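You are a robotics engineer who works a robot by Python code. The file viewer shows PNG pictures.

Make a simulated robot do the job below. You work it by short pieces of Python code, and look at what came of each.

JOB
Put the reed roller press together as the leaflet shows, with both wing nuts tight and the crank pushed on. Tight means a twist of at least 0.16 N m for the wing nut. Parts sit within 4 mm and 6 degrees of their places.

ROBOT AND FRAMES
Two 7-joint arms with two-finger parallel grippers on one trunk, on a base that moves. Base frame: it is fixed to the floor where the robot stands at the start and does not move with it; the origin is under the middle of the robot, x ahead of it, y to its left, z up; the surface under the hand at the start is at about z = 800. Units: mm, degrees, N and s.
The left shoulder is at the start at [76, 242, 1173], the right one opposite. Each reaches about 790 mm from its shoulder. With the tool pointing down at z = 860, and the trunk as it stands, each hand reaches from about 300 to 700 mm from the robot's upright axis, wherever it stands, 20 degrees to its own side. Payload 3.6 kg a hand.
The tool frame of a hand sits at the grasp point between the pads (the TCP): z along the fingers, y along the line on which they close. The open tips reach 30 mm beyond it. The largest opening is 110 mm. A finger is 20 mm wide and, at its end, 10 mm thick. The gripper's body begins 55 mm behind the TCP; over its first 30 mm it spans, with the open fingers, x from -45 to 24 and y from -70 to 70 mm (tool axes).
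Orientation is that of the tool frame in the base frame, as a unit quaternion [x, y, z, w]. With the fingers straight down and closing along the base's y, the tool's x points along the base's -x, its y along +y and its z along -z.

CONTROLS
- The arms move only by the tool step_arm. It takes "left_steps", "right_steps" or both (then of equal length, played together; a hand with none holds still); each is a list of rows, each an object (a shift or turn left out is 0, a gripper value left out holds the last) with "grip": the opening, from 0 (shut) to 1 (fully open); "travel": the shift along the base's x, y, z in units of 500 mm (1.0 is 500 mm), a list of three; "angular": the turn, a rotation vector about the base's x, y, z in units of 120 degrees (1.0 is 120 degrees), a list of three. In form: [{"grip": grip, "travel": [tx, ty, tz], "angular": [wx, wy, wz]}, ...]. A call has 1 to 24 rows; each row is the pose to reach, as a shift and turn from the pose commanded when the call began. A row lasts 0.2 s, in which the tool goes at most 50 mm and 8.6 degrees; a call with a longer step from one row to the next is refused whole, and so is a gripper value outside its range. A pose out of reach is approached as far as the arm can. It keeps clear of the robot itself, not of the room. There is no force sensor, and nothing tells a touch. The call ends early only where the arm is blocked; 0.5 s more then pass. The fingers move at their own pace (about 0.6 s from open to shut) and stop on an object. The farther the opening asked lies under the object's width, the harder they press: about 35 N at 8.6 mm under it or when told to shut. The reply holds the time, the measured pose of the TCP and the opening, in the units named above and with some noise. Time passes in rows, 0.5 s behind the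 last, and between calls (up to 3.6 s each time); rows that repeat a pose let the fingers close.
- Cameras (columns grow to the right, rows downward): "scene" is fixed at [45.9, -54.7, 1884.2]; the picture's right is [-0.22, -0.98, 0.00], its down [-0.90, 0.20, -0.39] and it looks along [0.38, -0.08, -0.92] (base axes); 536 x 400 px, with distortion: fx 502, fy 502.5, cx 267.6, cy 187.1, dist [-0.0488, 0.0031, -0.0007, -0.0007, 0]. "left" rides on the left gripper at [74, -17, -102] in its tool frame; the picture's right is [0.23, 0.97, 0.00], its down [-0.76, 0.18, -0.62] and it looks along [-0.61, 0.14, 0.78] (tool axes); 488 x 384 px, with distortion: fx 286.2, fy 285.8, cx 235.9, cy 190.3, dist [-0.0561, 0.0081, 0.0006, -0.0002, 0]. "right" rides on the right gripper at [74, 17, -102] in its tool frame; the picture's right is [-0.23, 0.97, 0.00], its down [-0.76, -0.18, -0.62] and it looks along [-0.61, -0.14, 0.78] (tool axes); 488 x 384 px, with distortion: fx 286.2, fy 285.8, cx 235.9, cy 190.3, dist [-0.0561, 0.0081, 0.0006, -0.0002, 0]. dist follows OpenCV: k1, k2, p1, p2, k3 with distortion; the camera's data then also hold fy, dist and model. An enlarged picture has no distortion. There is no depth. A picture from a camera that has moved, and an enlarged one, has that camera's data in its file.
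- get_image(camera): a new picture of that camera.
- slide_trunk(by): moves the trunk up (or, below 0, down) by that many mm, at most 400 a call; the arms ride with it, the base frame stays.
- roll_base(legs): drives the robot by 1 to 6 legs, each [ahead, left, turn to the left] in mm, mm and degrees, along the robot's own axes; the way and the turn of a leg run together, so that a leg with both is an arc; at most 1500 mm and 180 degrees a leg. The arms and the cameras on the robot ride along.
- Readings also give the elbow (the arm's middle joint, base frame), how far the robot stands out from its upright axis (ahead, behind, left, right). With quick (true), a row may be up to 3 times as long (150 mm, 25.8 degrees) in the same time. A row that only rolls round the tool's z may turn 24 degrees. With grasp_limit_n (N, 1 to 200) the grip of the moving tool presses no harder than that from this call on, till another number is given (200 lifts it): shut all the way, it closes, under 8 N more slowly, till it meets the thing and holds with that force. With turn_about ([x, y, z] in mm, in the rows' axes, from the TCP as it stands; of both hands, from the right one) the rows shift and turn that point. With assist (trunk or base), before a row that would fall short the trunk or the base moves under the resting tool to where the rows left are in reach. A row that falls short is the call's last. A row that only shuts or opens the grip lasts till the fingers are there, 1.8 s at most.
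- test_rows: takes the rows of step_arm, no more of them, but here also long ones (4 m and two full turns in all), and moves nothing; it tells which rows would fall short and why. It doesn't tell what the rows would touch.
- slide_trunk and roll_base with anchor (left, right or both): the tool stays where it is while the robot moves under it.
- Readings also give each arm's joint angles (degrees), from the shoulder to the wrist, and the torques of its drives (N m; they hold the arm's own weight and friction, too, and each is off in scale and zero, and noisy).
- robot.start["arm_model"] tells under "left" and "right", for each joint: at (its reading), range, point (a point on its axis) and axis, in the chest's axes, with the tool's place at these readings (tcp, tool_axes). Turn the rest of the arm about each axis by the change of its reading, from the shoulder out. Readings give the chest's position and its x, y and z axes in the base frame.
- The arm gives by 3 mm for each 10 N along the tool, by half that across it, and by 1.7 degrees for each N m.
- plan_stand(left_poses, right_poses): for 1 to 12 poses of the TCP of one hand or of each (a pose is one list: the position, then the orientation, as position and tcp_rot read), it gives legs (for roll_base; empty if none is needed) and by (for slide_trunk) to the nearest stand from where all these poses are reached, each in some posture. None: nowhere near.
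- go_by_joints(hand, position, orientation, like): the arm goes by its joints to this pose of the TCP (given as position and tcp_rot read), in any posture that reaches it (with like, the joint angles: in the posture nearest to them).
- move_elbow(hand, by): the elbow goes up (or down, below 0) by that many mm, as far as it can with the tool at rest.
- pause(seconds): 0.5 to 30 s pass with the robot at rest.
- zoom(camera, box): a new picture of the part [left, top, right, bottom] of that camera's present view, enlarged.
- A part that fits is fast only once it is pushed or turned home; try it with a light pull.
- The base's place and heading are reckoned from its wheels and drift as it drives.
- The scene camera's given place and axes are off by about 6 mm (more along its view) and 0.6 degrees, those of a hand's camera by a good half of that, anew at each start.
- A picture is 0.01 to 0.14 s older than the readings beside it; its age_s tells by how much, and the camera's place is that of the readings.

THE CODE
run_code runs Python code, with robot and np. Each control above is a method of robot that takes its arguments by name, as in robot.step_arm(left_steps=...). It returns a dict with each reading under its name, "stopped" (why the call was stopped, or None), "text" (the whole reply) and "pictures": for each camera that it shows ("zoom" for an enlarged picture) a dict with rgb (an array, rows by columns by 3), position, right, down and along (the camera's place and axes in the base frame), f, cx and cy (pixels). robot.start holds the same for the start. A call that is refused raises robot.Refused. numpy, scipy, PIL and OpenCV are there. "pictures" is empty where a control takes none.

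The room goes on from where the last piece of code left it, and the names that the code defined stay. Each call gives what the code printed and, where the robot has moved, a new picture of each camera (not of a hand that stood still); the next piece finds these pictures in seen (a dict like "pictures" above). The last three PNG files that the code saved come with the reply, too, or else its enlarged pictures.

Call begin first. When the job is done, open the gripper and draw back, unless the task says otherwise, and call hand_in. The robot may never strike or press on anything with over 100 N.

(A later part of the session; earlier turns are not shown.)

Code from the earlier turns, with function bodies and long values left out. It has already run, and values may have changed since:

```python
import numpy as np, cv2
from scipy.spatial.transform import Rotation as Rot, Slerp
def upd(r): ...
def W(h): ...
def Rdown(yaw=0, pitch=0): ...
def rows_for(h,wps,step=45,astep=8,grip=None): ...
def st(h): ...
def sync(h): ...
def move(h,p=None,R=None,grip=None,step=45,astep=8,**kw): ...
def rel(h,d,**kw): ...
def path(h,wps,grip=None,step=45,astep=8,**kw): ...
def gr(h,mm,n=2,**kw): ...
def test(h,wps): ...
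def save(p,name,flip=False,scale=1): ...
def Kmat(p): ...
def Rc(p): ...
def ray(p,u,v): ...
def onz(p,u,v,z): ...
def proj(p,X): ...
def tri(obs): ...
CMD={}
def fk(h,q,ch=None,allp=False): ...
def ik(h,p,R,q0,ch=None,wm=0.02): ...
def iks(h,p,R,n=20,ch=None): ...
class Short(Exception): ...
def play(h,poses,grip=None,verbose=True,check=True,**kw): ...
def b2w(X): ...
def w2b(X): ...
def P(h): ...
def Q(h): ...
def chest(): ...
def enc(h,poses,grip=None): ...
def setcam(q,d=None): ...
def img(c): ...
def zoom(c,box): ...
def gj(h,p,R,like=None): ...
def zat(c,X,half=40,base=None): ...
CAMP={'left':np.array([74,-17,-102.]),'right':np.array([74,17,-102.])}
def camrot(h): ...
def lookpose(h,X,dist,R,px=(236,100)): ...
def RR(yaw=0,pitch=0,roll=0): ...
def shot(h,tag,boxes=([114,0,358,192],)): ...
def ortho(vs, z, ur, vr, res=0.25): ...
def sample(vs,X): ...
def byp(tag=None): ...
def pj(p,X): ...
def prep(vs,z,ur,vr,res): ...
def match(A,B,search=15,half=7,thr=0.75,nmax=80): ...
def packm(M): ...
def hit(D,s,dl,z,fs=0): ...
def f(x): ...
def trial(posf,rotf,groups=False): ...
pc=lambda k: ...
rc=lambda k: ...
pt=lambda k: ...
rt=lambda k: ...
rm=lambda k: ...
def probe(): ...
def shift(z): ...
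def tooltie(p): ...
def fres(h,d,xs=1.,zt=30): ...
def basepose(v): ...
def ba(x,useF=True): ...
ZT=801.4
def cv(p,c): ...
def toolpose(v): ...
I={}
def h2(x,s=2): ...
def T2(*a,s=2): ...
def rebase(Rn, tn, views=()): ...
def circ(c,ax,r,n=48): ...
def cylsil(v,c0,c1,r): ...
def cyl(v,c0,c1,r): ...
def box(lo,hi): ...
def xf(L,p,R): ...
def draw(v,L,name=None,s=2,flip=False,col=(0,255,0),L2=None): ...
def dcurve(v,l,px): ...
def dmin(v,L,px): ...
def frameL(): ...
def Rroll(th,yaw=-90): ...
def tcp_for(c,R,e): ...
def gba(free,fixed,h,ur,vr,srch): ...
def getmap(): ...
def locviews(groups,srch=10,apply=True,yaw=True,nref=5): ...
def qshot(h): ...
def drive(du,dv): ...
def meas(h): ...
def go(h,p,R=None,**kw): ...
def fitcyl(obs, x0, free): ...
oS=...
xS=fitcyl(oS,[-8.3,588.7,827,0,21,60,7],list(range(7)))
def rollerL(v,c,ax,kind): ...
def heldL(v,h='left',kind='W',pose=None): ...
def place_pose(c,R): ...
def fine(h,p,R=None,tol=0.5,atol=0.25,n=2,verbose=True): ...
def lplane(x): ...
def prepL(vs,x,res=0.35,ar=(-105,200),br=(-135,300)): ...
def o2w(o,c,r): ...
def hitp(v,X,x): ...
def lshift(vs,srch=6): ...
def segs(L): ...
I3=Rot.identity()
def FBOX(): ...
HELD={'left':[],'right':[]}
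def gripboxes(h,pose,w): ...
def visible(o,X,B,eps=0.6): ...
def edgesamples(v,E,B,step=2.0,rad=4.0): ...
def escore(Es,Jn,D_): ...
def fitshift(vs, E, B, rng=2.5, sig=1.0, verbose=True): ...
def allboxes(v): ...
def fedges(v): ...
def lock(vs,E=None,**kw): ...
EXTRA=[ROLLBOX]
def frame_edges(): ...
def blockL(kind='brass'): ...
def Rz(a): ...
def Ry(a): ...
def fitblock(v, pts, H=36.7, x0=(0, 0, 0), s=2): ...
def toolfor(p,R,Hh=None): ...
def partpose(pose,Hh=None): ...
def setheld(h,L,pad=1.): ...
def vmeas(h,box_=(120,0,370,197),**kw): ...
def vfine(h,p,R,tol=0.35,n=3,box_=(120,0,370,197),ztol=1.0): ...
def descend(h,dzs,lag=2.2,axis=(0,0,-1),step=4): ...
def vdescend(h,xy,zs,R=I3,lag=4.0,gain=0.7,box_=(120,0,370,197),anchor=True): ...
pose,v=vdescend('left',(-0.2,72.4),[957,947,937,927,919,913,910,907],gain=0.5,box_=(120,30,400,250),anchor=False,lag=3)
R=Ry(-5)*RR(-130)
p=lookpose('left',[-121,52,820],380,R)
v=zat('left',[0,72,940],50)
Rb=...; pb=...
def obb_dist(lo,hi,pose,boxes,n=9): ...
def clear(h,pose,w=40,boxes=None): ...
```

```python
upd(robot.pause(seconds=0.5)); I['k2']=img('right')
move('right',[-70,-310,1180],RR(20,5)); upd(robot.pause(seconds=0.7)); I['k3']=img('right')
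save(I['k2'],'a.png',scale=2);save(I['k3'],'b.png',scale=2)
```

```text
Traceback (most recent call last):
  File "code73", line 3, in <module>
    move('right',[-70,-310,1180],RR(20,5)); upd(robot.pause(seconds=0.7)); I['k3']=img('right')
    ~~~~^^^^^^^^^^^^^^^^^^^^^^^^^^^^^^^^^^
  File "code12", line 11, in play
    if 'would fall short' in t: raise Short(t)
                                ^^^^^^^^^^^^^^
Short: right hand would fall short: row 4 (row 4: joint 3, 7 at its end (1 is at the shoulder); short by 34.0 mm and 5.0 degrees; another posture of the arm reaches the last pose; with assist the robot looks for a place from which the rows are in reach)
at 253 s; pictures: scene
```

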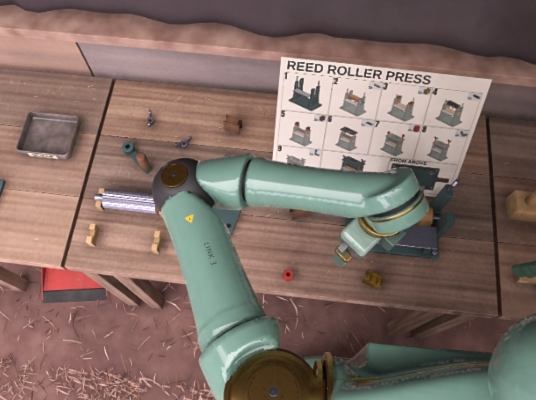

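```python
def roll(h,ang,step=22,grip=None,**kw):
    # turn about the tool's own z by ang (positive = clockwise seen from behind the tool / from above when pointing down)
    out=None
    while abs(ang)>1e-6:
        a=np.clip(ang,-115,115);n=int(np.ceil(abs(a)/step));p,R=CMD[h]
        poses=[(p,R*Rot.from_euler('z',a*(i+1)/n,degrees=True)) for i in range(n)]
        out=play(h,poses,grip=grip,verbose=False,**kw);ang-=a
    return out
sync('right')
move('right',[-90,-200,1150],RR(30,0))
roll('right',300); st('right')
move('right',[-40,-300,1170],RR(90,5)); upd(robot.pause(seconds=0.7)); I['k3']=img('right')
save(I['k2'],'a.png',scale=2);save(I['k3'],'b.png',scale=2)
```

```text
right pos [ -89.  -198.6 1149.1] err [ 1.   1.4 -0.9] rot err [ 0.2 -0.1 -0.1] w 109.7 J [ 127.8   49.6 -113.5  130.  -100.4   94.3 -163.2]
right pos [ -87.4 -196.9 1148.7] err [ 2.6  3.1 -1.3] rot err [ 0.   0.3 -0.4] w 109.7 J [ 110.4   52.1  -92.3  129.5 -112.5  111.7  132.3]
right pos [ -35.6 -297.  1168. ] err [ 4.4  3.  -2. ] rot err [ 0.1  0.2 -0.4] w 109.7 J [ 113.8   66.   -95.3  116.3 -112.3  114.5  104.3]
at 261 s; pictures: scene, right, a.png, b.png
```

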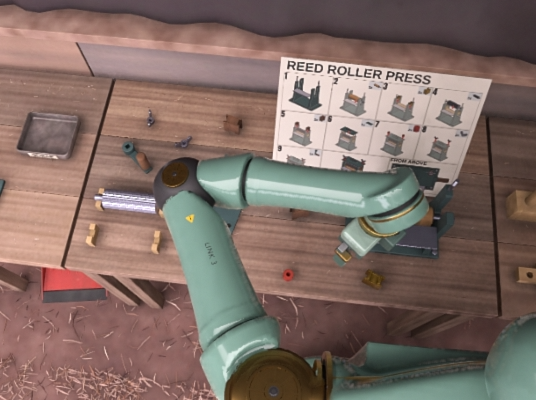

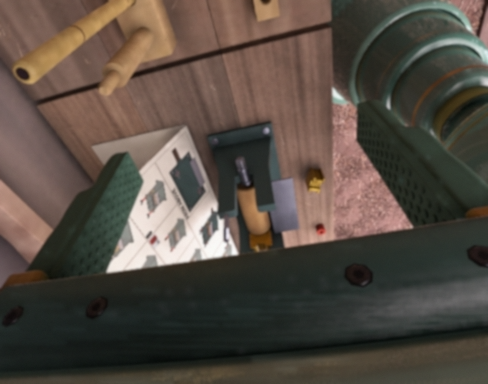

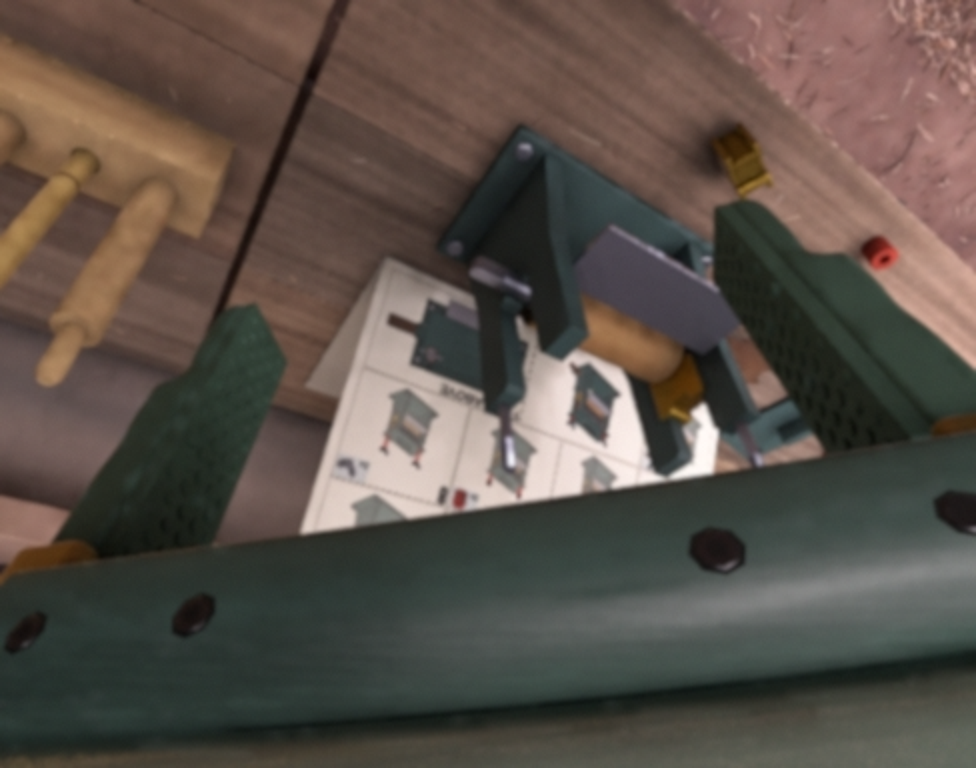

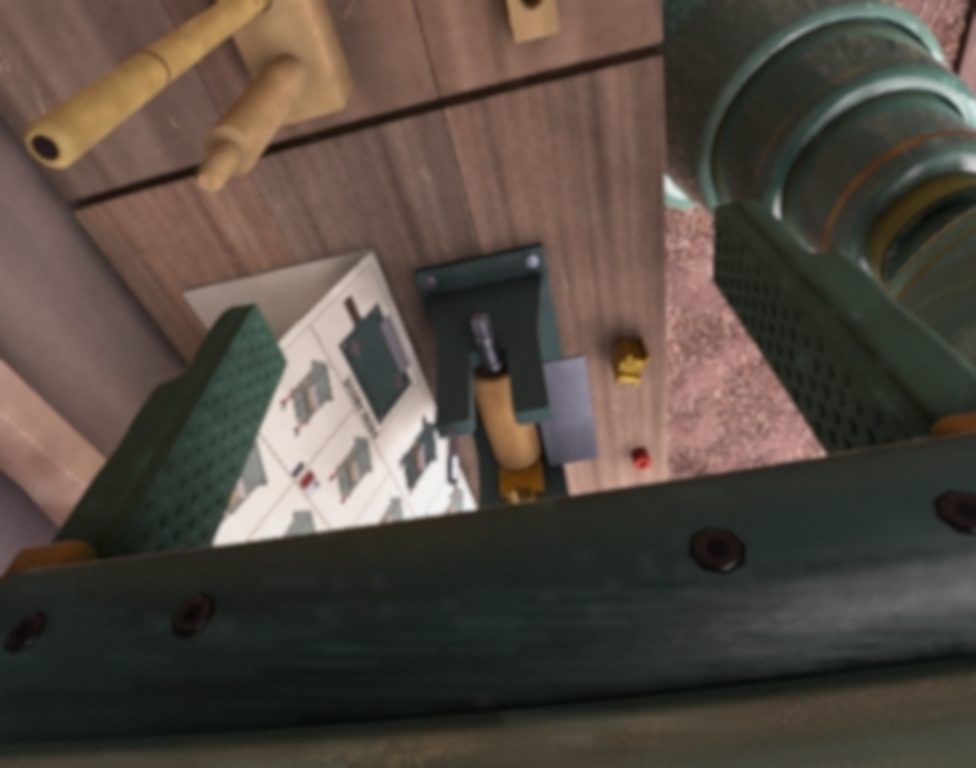

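```python
X1,_=T2(('k2',47,378),('k3',208,183)); print('rod1 tip',X1,_)
print('rack corner',T2(('k2',232,145),('k3',352,95)))
o,w=ray(I['k3'],h2(47),h2(148)); print('rod2 top',o+w*(X1[0]-o[0])/w[0])
print('drill gauge',onz(I['k3'],h2(515),h2(42),815),onz(I['k3'],h2(560),h2(33),815))
Rg=Rb*Rz(90)*Ry(20)*RR(0); tip=pb+Rb.apply([0,0,36.7-17])+Rg.apply([0,0,0]); pg=tip-Rg.apply([0,0,30])+ (Rb*Rz(90)).apply([-2,0,0])*0
print(clear('left',(pg,Rg),w=56),Rg.apply([0,0,1]))
```

```text
rod1 tip [  80.  -296.9 1017.4] [0.19, 0.19]
rack corner (array([  54. , -267.1,  814. ]), [3.18, 3.18])
rod2 top [  80.  -342.  1089.7]
drill gauge [ -64.7 -271.   815. ] [ -95.6 -269.5  815. ]
{'rail': np.float64(44.0), 'motor': np.float64(88.4), 'body': np.float64(45.9), 'cam': np.float64(28.6), 'fing': np.float64(69.7), 'fing2': np.float64(44.5)} [ 0.3 -0.1 -0.9]
at 261 s; pictures: none, as the robot has not moved
```

```python
Rg=Rb*Rz(90)*Ry(13)*RR(0); dirh=Rg.apply([0,0,1]);dirh[2]=0;dirh/=np.linalg.norm(dirh)
tip=pb+[0,0,36.7-17]+dirh*2; pg=tip-Rg.apply([0,0,30]); print(pg,clear('left',(pg,Rg),w=56))
wp=[([-150,70,1075],Rg),(pg+[-12,5,90],Rg),(pg+[0,0,35],Rg)]
for a in (90,60,30): print(clear('left',(pg+[0,0,a],Rg),w=56))
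path('left',wp,grip=58/110,step=30)
fine('left',pg+[0,0,30],Rg,n=1)
v=zat('left',pb+[0,0,25],80); draw(v,xf(blockL(),pb,Rb),'a.png')
```

```text
[-128.4   42.3  850.3] {'rail': np.float64(31.5), 'motor': np.float64(76.2), 'body': np.float64(31.4), 'cam': np.float64(18.7), 'fing': np.float64(67.4), 'fing2': np.float64(42.2)}
{'rail': np.float64(59.6), 'motor': np.float64(102.1), 'body': np.float64(59.0), 'cam': np.float64(32.0), 'fing': np.float64(49.2), 'fing2': np.float64(26.2)}
{'rail': np.float64(56.0), 'motor': np.float64(84.4), 'body': np.float64(54.5), 'cam': np.float64(24.4), 'fing': np.float64(55.0), 'fing2': np.float64(32.7)}
{'rail': np.float64(36.7), 'motor': np.float64(75.1), 'body': np.float64(51.8), 'cam': np.float64(20.2), 'fing': np.float64(61.3), 'fing2': np.float64(39.5)}
left pos [-126.3   43.3  886.6] err [2.1 1.  1.3] rot err [-0.2  0.1  0.2] w 57.8 J [  75.2   22.3 -111.7  121.8 -161.6   90.    61.9]
left fine [-128.2   39.5  880.3] left err [ 0.2 -2.8  0. ] [0.18, 0.22, -0.18] n 1 w 57.8
at 267 s; pictures: scene, left, a.png
```

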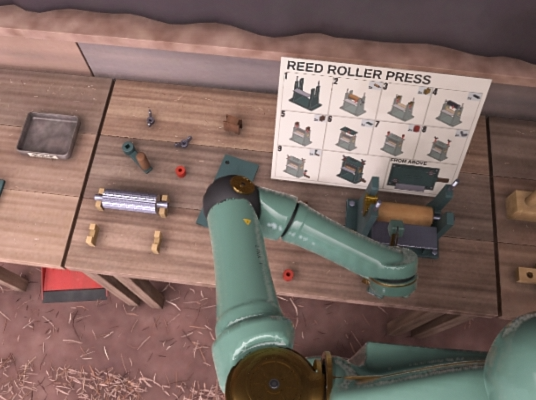

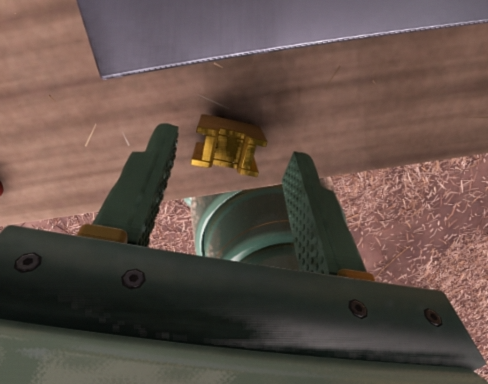

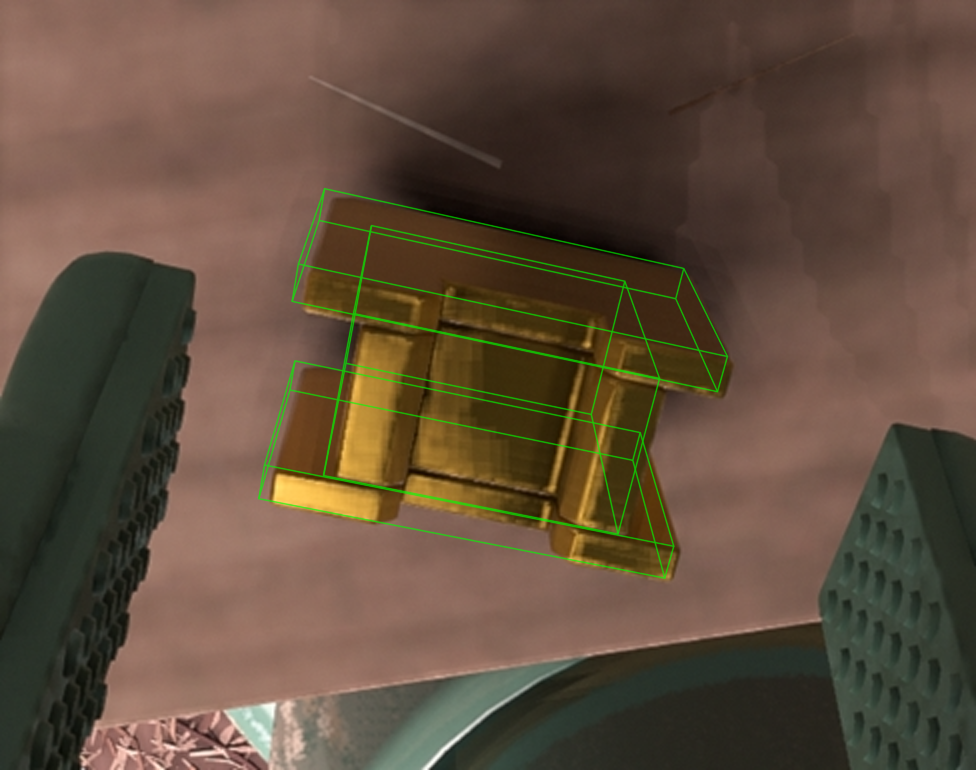

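```python
move('left',pg+[0,0,8],Rg,step=12,verbose=False); fine('left',pg+[0,0,4],Rg,n=1); fine('left',pg+[-0.5,-0.6,0],Rg,n=1)
gr('left',0,n=4); pm,Rm=meas('left')
H_={'p':Rm.inv().apply(pb-pm),'R':Rg.inv()*Rb}; H_['p'][1]=0; print(H_['p'])
rel('left',[0,0,25],step=12)
v=tooltie(zoom('left',[160,70,320,200])); draw(v,xf(blockL(),H_['p'],H_['R']),'a.png')
```

```text
left fine [-128.6   41.9  854.6] left err [-0.1 -0.4  0.2] [0.42, -0.2, 0.28] n 1 w 57.8
left fine [-128.9   41.4  850.2] left err [ 0.  -0.3 -0.2] [-0.18, 0.38, -0.19] n 1 w 57.8
left pos [-128.8   40.2  849.5] err [ 0.1 -1.2 -0.7] rot err [-0.1 -0.  -0. ] w 39.9 J [  71.4   20.7 -114.7  116.  -163.8   85.    63.4]
[-6.2  0.  48.4]
left pos [-130.    41.2  876.2] err [-1.1 -0.2  1. ] rot err [-0.1 -0.  -0. ] w 39.9 J [  74.4   21.3 -113.3  119.9 -161.8   87.9   62.8]
at 274 s; pictures: scene, left, a.png
```

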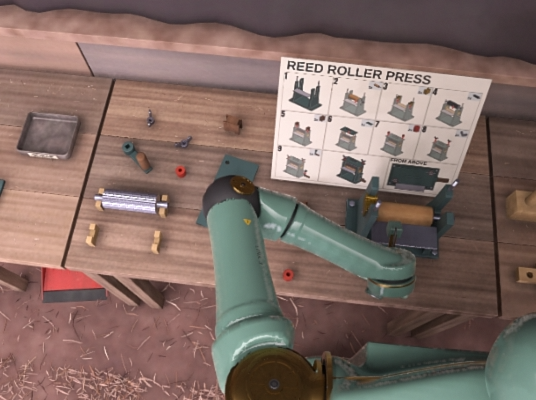

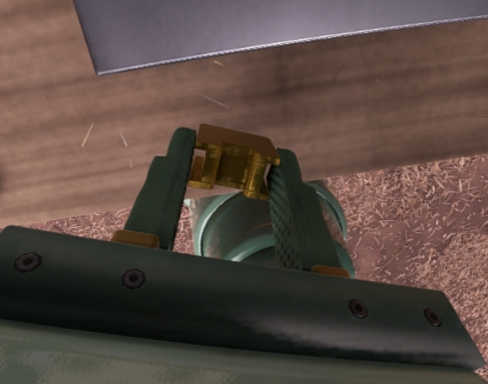

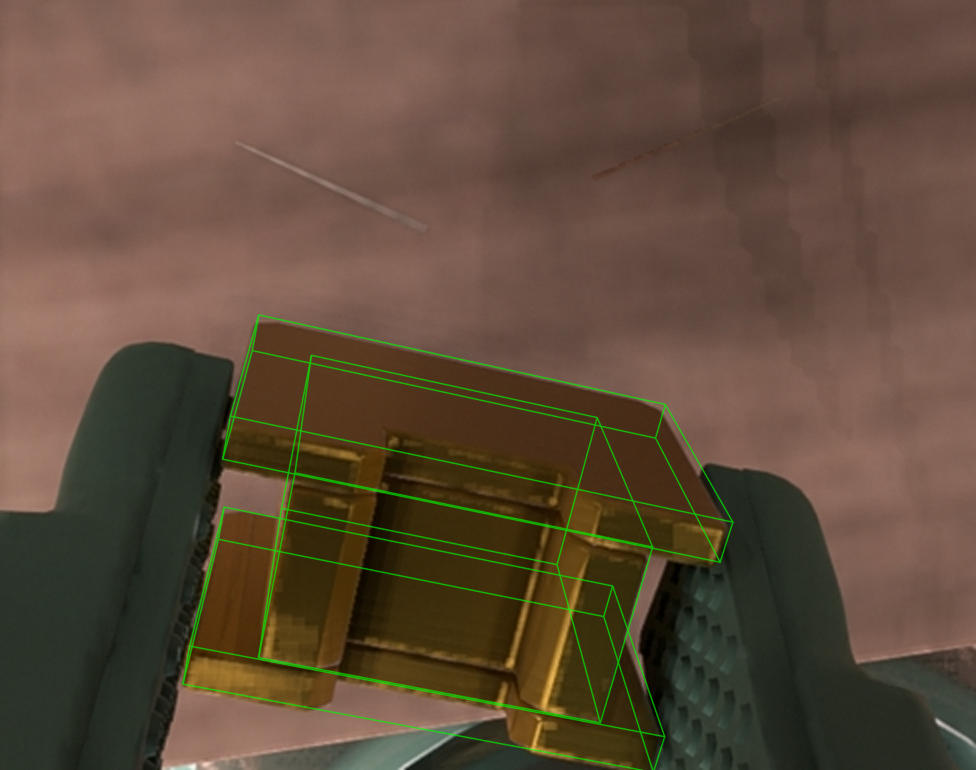

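```python
pn=np.array([-80,285,ZT]);Rn_=Rz(20)
path('left',[toolfor([-130,50,860],Rb),toolfor([-125,220,870],Rb),toolfor(pn+[0,0,60],Rn_),toolfor(pn+[0,0,12],Rn_)],step=30)
fine('left',*toolfor(pn+[0,0,5],Rn_),n=1)
move('left',*toolfor(pn+[0,0,-0.8],Rn_),step=2.5); upd(robot.pause(seconds=0.5)); print(partpose(meas('left'))[0])
gr('left',56,n=3,verbose=False); rel('left',[0,0,75],step=20)
Rg=Rn_*Ry(-10)*RR(180); tip=pn+Rn_.apply([1.5,0,36.7-16]); pg=tip-Rg.apply([0,0,30])
move('left',pg+[0,0,50],Rg,grip=42/110); fine('left',pg+[0,0,35],Rg,n=1)
v=zat('left',pn+[0,0,25],60); I['b2c']=v; draw(v,xf(blockL(),pn,Rn_),'a.png')
```

```text
left pos [-82.1 290.6 859.8] err [-0.4  1.  -2.1] rot err [-0.2 -0.3  0.5] w 39.9 J [  85.7   64.2 -124.2  113.3 -122.5   47.4  -27. ]
left fine [-80.9 289.8 856.5] left err [0.8 0.2 1.5] [0.15, 0.42, 0.04] n 1 w 39.9
left pos [-83.  288.3 849.1] err [-1.3 -1.3 -0. ] rot err [0.3 0.  0. ] w 39.9 J [  84.1   62.7 -124.2  111.9 -123.4   46.6  -26.2]
[-81.  285.1 801.2]
left pos [-83.5 289.  922.9] err [-1.8 -0.6 -1.2] rot err [ 0.3 -0.5  0.1] w 56.1 J [  93.9   69.9 -122.   121.7 -121.3   58.5  -31.8]
left pos [-84.9 281.6 901.2] err [-1.5 -2.1 -0.4] rot err [-0.  -0.1  0.2] w 41.9 J [  79.1   63.1 -110.3  125.1 -150.9   79.5   70.2]
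left fine [-83.  285.7 886.5] left err [ 0.5  1.9 -0.1] [0.12, -0.12, 0.04] n 1 w 41.9
at 289 s; pictures: scene, left, a.png
```

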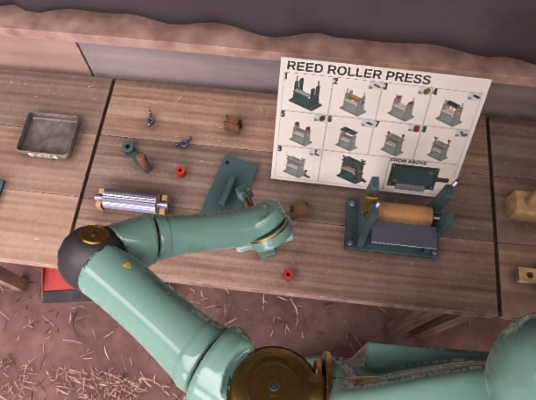

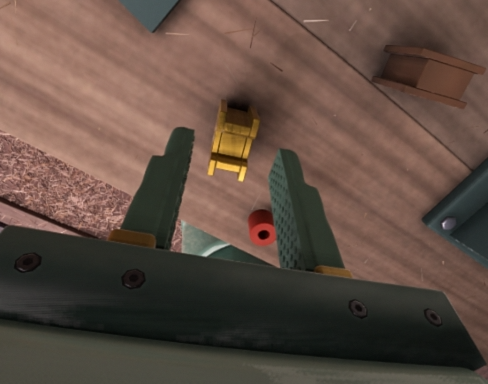

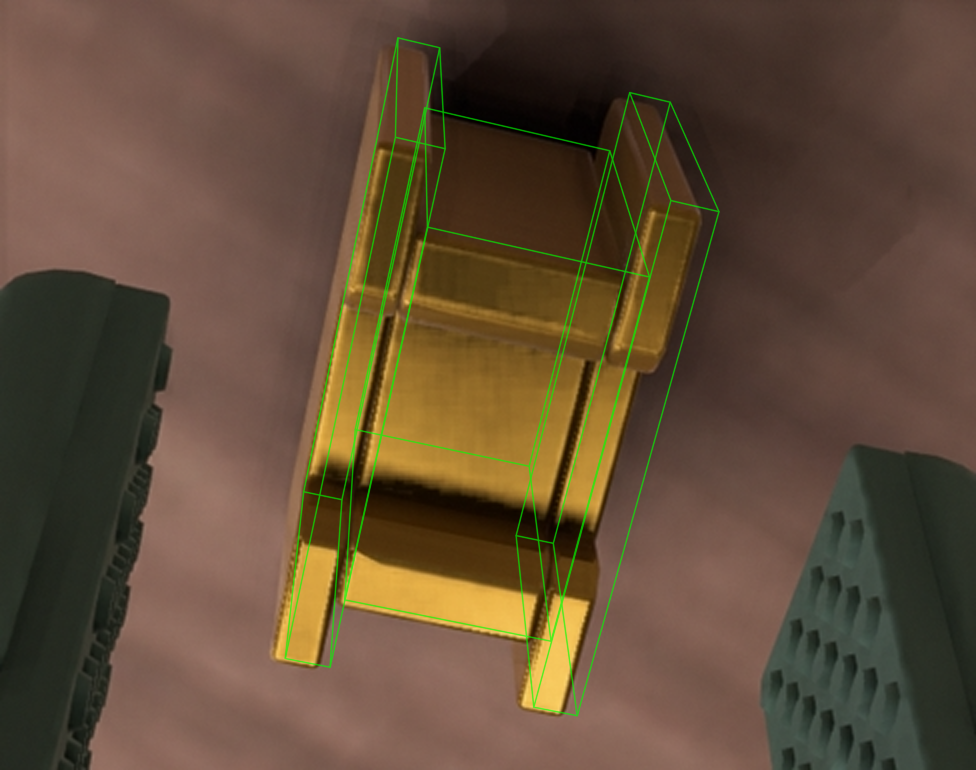

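```python
pb=pn+Rn_.apply([-0.2,1.2,0]);Rb=Rn_
tip=pb+Rb.apply([1.5,0,36.7-16]); pg=tip-Rg.apply([0,0,30])
move('left',pg+[0,0,3],Rg,step=12,verbose=False); fine('left',pg,Rg,n=2)
gr('left',0,n=4); pm,Rm=meas('left')
H_={'p':Rm.inv().apply(pb-pm),'R':Rg.inv()*Rb}; H_['p'][1]=0; print(H_['p'])
rel('left',[0,0,60],step=15); upd(robot.pause(seconds=0.5))
v=tooltie(zoom('left',[170,80,310,230])); I['t2']=v; draw(v,xf(blockL(),H_['p'],H_['R']),'a.png')
```

```text
left fine [-85.1 285.  851. ] left err [-1.   0.2 -0.6] [0.09, 0.14, 0.08] n 2 w 41.9
left pos [-84.6 283.7 851.6] err [ 0.4 -1.3  0.6] rot err [0.  0.  0.1] w 22.6 J [  72.    59.6 -110.5  118.  -154.    73.5   73. ]
[-5.1  0.  50.5]
left pos [-82.4 284.1 911.5] err [ 2.6 -1.   0.5] rot err [-0.1  0.   0. ] w 22.6 J [  81.    63.8 -110.   126.1 -149.3   80.9   68.6]
at 296 s; pictures: scene, left, a.png
```

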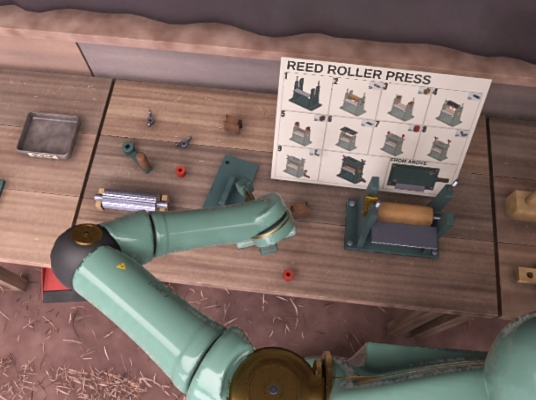

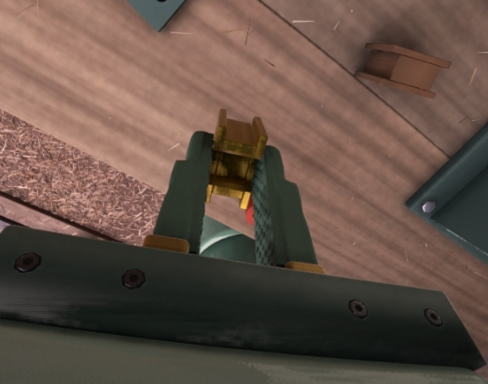

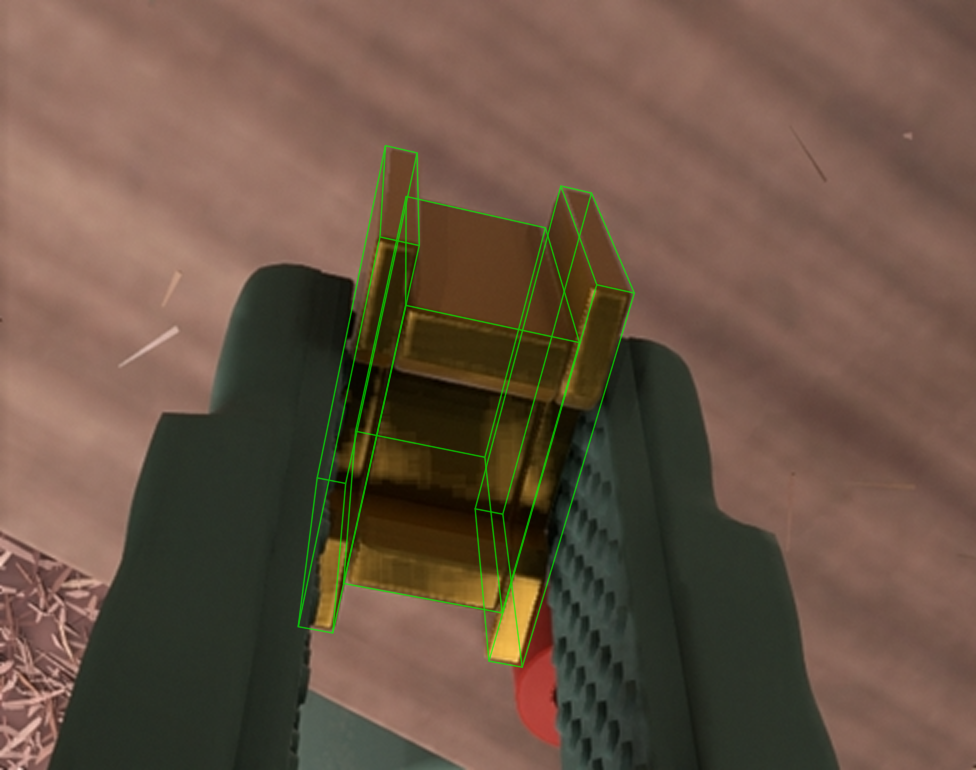

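```python
setheld('left',blockL())
print(clear('left',toolfor([0,-72.5,908.6],I3),w=23))
path('left',[toolfor([-60,240,1045],I3),toolfor([0,60,1050],I3),toolfor([0,-72.5,1045],I3)],step=35)
fine('left',*toolfor([0,-72.5,1030],I3),n=1)
move('left',*toolfor([0,-72.5,992],I3),step=12,verbose=False)
pose,v=vfine('left',np.array([-0.1,-72.5,987]),I3,n=2)
draw(v,frameL(),'a.png',L2=xf(blockL(),*partpose(pose)))
vb=zat('right',[0,-72,960],60); lock(vb); draw(vb,frameL(),'b.png',flip=True,L2=xf(blockL(),*partpose(pose)))
```

```text
{'rail': np.float64(14.2), 'motor': np.float64(28.6), 'body': np.float64(20.0), 'cam': np.float64(29.6), 'fing': np.float64(5.0), 'fing2': np.float64(5.0)}
left pos [  -0.7  -71.4 1095.3] err [ 3.1  1.1 -0.3] rot err [-0.2 -0.2 -0.1] w 22.6 J [ 102.9    0.8  -95.3   89.2 -123.8  101.6   56.4]
left fine [  -4.4  -73.4 1080.6] left err [-0.6 -0.9  0. ] [-0.11, -0.21, -0.11] n 1 w 22.6
edge fit n 18 shift [1.5, -0.75, 0.25] score 0.99 vs 0.16
  part [ -3.4 -73.6 991.6] err [-3.26, -1.12, 4.59] [-0.17, 0.33, -0.03]
edge fit n 17 shift [0.69, -0.31, 0.94] score 0.98 vs 0.45
  part [  0.3 -72.4 986.3] err [0.37, 0.11, -0.69] [0.4, -0.04, -0.13]
edge fit n 16 shift [2.12, -0.56, 0.19] score 0.96 vs 0.34
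  part [ -0.1 -71.8 988. ] err [0.01, 0.74, 0.99] [-0.12, -0.02, 0.43]
edge fit n 241 shift [-0.25, -1.07, -0.8] score 0.91 vs 0.77
at 306 s; pictures: scene, left, a.png, b.png
```

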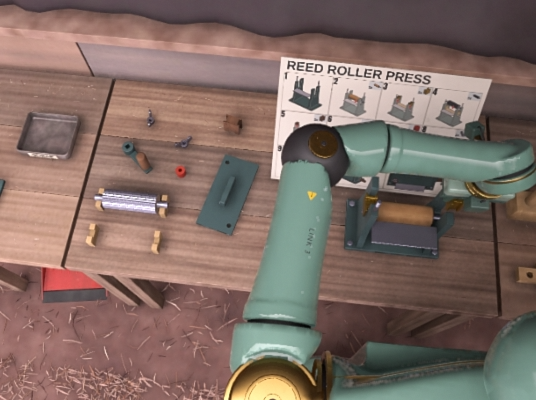

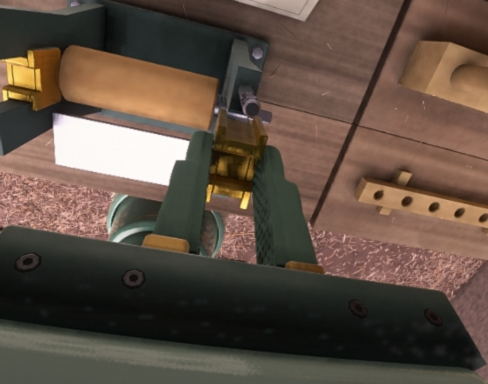

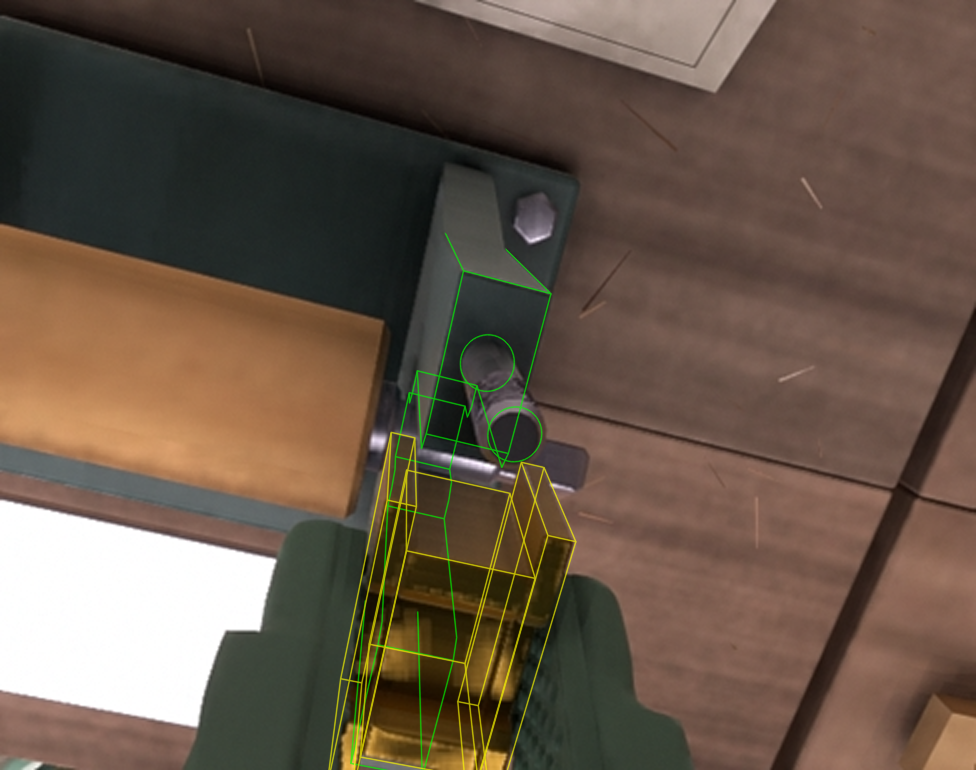

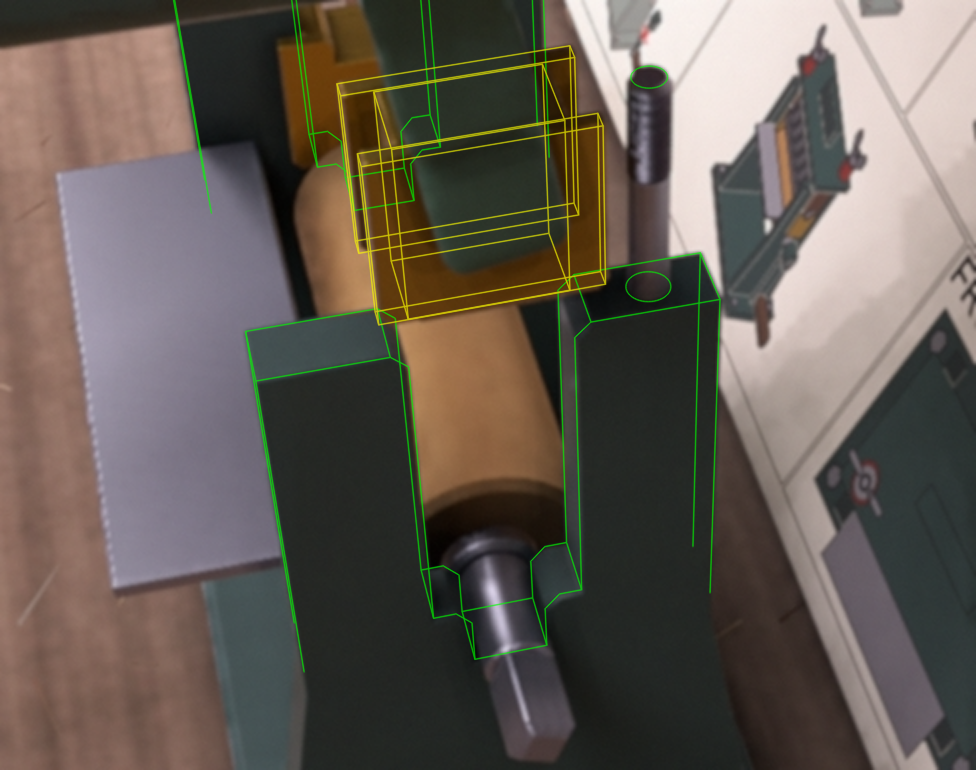

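```python
pose,v=vdescend('left',(-0.1,-72.5),[984,981,978,975,972,968])
draw(v,frameL(),'a.png',L2=xf(blockL(),*partpose(pose)))
```

```text
z 984.0 part [  0.  -72.5 983. ] rot [-0.1 -0.1  0.4] dT [-0.1  0.4  0.1  0.4 -0.  -0.   0. ]
  z 981.0 part [ -0.2 -72.6 981.3] rot [-0.1 -0.1  0.4] dT [-0.3  0.3  0.1  0.5  0.  -0.   0.1]
  z 978.0 part [  0.7 -72.1 976.7] rot [-0.1 -0.1  0.4] dT [-0.1 -0.   0.2  0.1  0.  -0.  -0.1]
  z 975.0 part [  0.2 -73.  974.4] rot [ 0.  -0.   0.3] dT [-0.1 -0.5  0.2 -0.1 -0.  -0.3  0. ]
  z 972.0 part [ -0.4 -72.4 971.9] rot [-0.1 -0.   0.4] dT [-0.  -0.2  0.2  0.2  0.  -0.  -0. ]
  z 968.0 part [ -0.2 -72.2 967.2] rot [-0.1 -0.1  0.3] dT [ 0.   0.1 -0.3  0.   0.1  0.1  0.1]
at 314 s; pictures: scene, left, a.png
```

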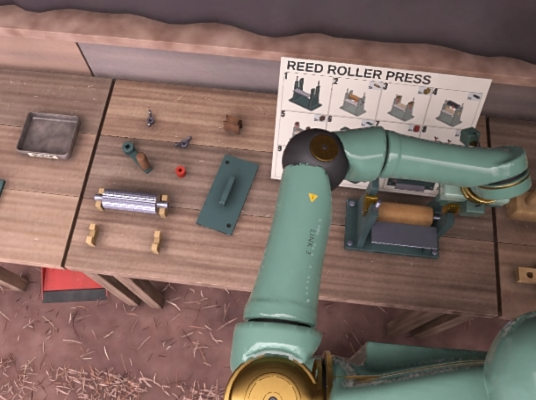

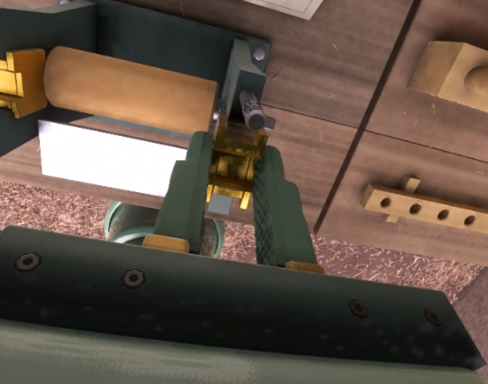

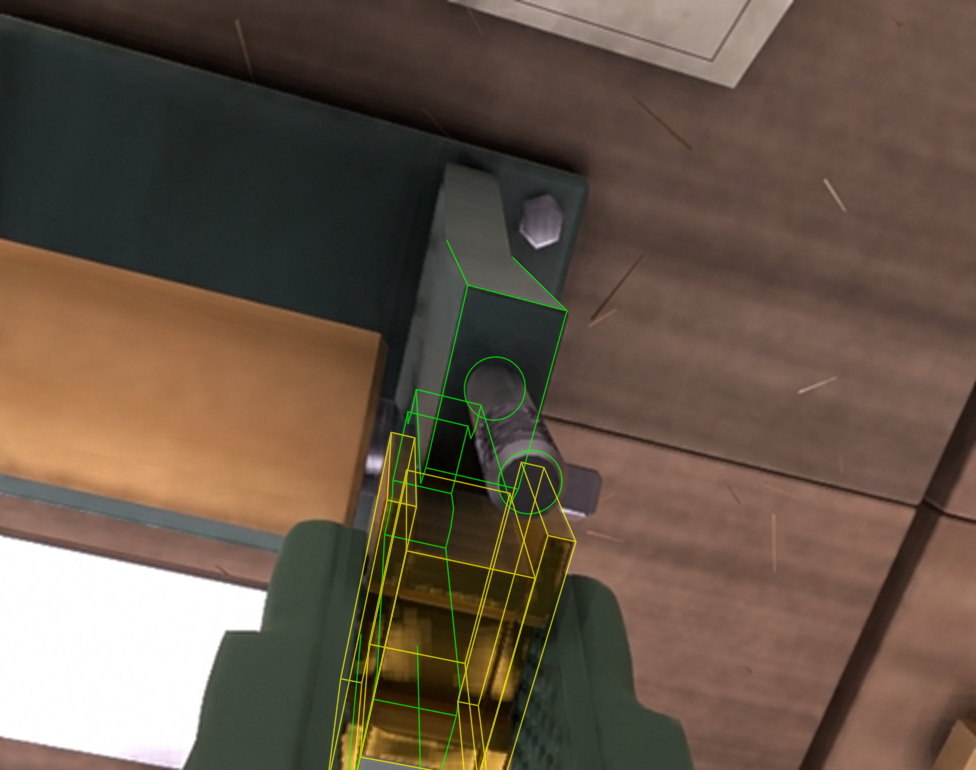

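```python
pose,v=vdescend('left',(-0.2,-72.5),[959,949,939,929,920,914,910.5,907.5],gain=0.45,box_=(150,20,380,201),anchor=False,lag=3)
vb=zat('right',[0,-72,950],60); lock(vb); draw(vb,frameL(),'b.png',flip=True,L2=xf(blockL(),np.array([0,-72.5,908.7]),I3))
```

```text
z 959.0 part [ -0.8 -72.3 958.9] rot [-0.2 -0.1  0.3] dT [-0.  -0.7  0.1  0.3  0.2  0.3 -0. ]
  z 949.0 part [  0.2 -73.2 948. ] rot [ 0.1 -0.1  0.4] dT [ 0.5 -1.   0.6  0.3 -0.2 -0.5  0. ]
  z 939.0 part [  0.1 -72.6 937.7] rot [-0.1  0.   0.4] dT [ 0.6 -0.2  0.3  0.  -0.3 -0.2  0. ]
  z 929.0 part [ -0.3 -72.6 927.3] rot [-0.1 -0.1  0.3] dT [ 0.3  0.3 -0.6 -0.4 -0.1  0.3  0. ]
  z 920.0 part [  0.2 -72.4 918.9] rot [-0.1 -0.   0.3] dT [ 0.1  0.4 -0.9 -0.  -0.2  0.3  0. ]
  z 914.0 part [  0.1 -72.5 914.2] rot [-0.1 -0.1  0.3] dT [ 0.2  0.2 -1.  -0.4 -0.2  0.4  0.1]
  z 910.5 part [ -0.3 -72.5 910.1] rot [-0.2 -0.2  0.1] dT [-0.1  1.1 -1.5  0.1 -0.   0.8  0. ]
  z 907.5 part [  0.1 -72.5 908.8] rot [-0.1 -0.1  0.2] dT [-1.9  0.3 -2.7  0.2 -0.   0.4  0.1]
edge fit n 57 shift [0.44, -1.06, -1.25] score 0.94 vs 0.45
at 327 s; pictures: scene, left, b.png
```

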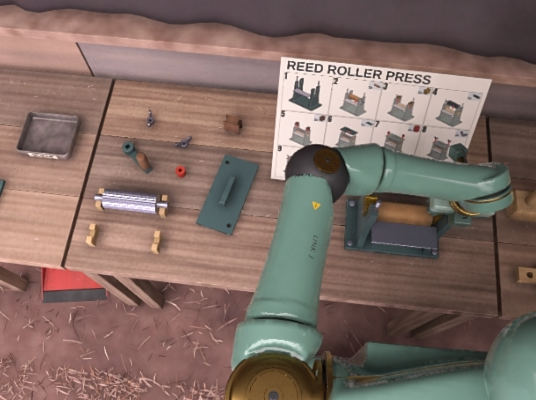

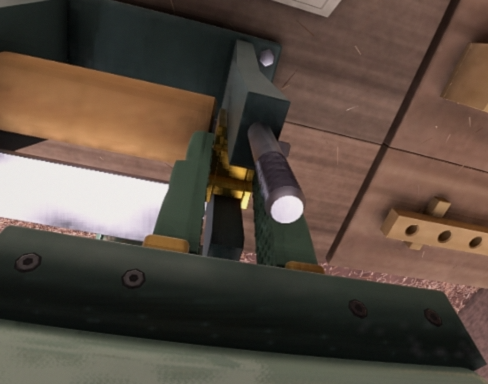

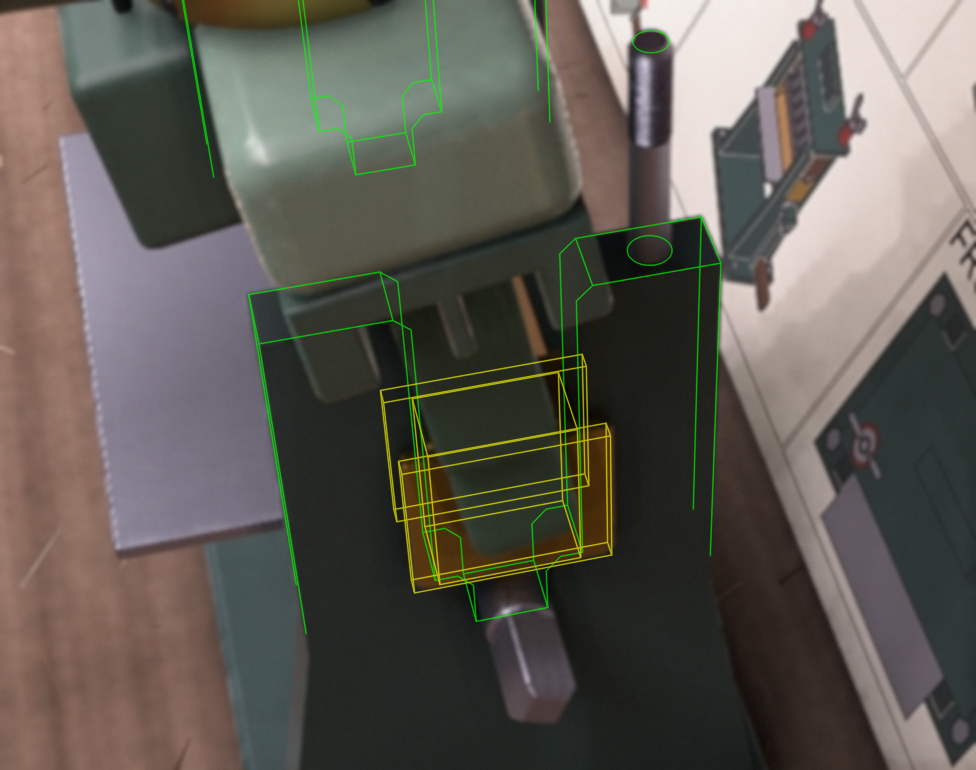

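```python
rel('left',[0,0,1.0],verbose=False); gr('left',34,n=3,verbose=False)
rel('left',[0,0,30],step=10,verbose=False); rel('left',[0,0,110],step=30)
HELD['left']=[]
EXTRA.append((np.array([0,-72.5,908.7]),I3,np.array([-20,-11.5,0]),np.array([20,11.5,37])))
vb=zat('right',[0,-72,950],60); lock(vb); draw(vb,frameL(),'b.png',flip=True,L2=xf(blockL(),np.array([0,-72.5,908.7]),I3))
cS=xS[:3].copy(); Rp=Rroll(8); pg=tcp_for(cS,Rp,10)
path('left',[([-30,250,1090],RR(-130,0)),(pg+[0,0,100],Rp),(pg+[0,0,45],Rp)],grip=60/110)
fine('left',pg+[0,0,40],Rp,n=1)
z=zoom('left',[120,0,370,240]); draw(z,rollerL(z,cS,[0,1,0],'S'),'a.png')
```

```text
left pos [  -3.2  -71.2 1097.8] err [ 1.5  0.7 -1.4] rot err [ 0.1  0.  -0.2] w 33.8 J [ 103.6    0.8  -95.7   89.6 -122.8  101.4   57.2]
edge fit n 210 shift [0.19, -1.62, -1.19] score 0.90 vs 0.64
left pos [ -6.8 590.4 899.2] err [1.8 2.4 2.6] rot err [-0.1 -0.1 -0.3] w 59.8 J [  73.8   60.9  -95.5   48.5 -108.7   86.8   50.6]
left fine [ -8.7 588.8 890.8] left err [-0.1  0.8 -0.8] [-0.08, -0.26, 0.18] n 1 w 59.8
at 337 s; pictures: scene, left, b.png, a.png
```

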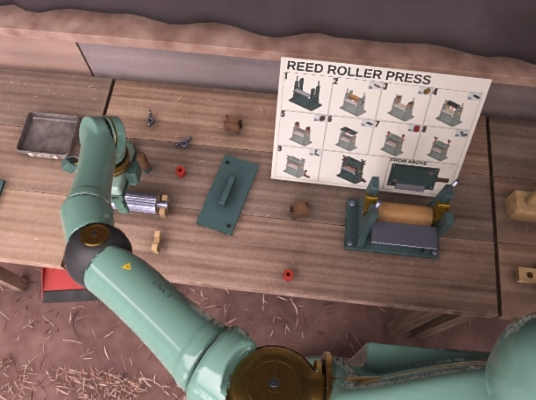

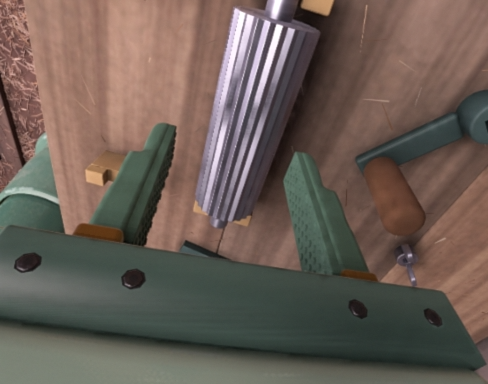

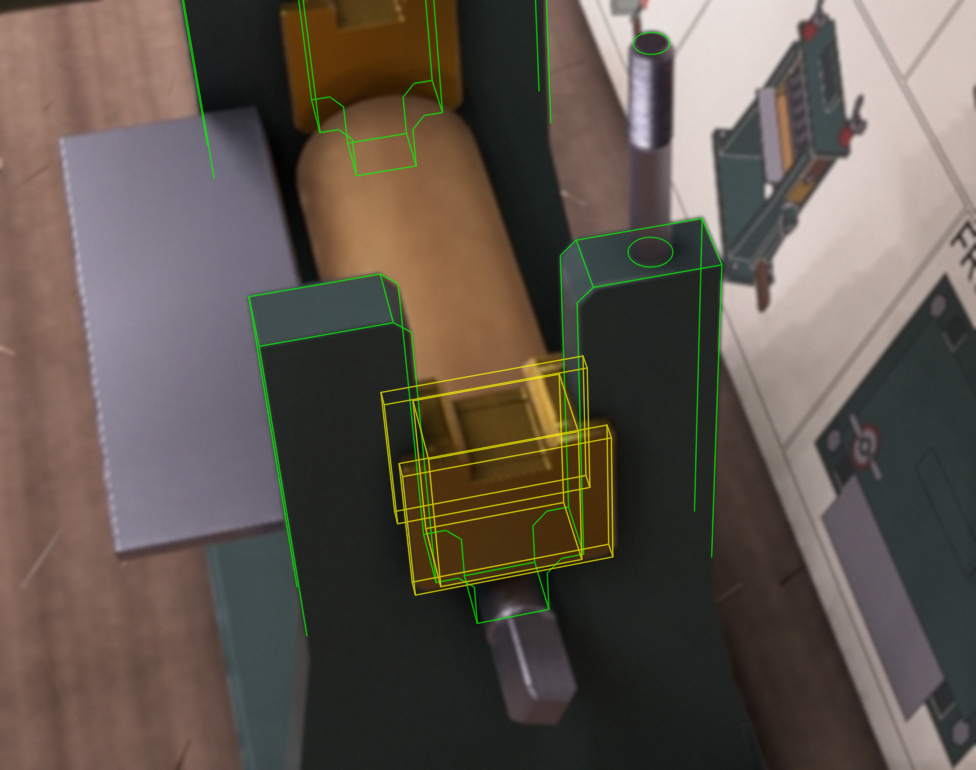

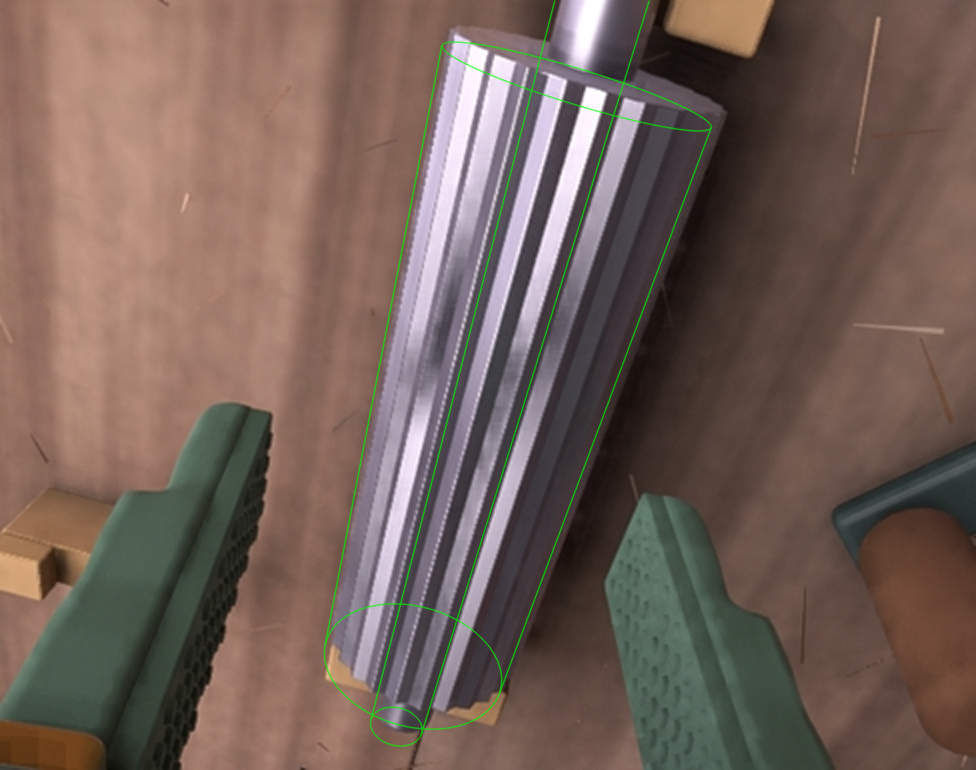

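```python
g=qshot('left'); x=locviews([g],apply=False,yaw=False,srch=5)
z['p0']=z['p0']+[x[0],x[1],0]; setcam(z); I['r4']=z
oS2=oS+[('r4','b',450,30),('r4','b',330,640),('r4','b',726,110),('r4','b',507,688),('r4','e+',570,80),('r4','e-',445,712),('r4','e-',360,684)]
xS2=fitcyl(oS2,xS,list(range(7)))
xS3=fitcyl(oS2[len(oS):],xS,[0,1,3])
draw(z,rollerL(z,xS3[:3],[0,1,0],'S'),'a.png')
```

```text
matches 108 median shift [0.52, -3.59, 0.0]
fix [0.96, -3.63, -0.0] at [  3.7 591.4 801.4] inl 57 / 108 med 0.74
[-10.1, 587.19, 828.08, -0.14, 21.72, 59.53, 6.67] [-1.3 -1.2  2.5  0.3 -0.7 -0.6  0.8 -1.5  2.9 -0.1  1.3  1.   0.5  0.1
  1.   1.5  1.9  2.   1.5  2.3 -1.8 -2.3 -1.9 -2.1 -0.9 -1.5 -0.3]
[-9.34, 587.98, 831.82, 0.1, 21.03, 59.13, 6.59] [ 0.7  0.4 -0.7 -0.3 -1.2  2.   1.5]
at 338 s; pictures: scene, a.png
```

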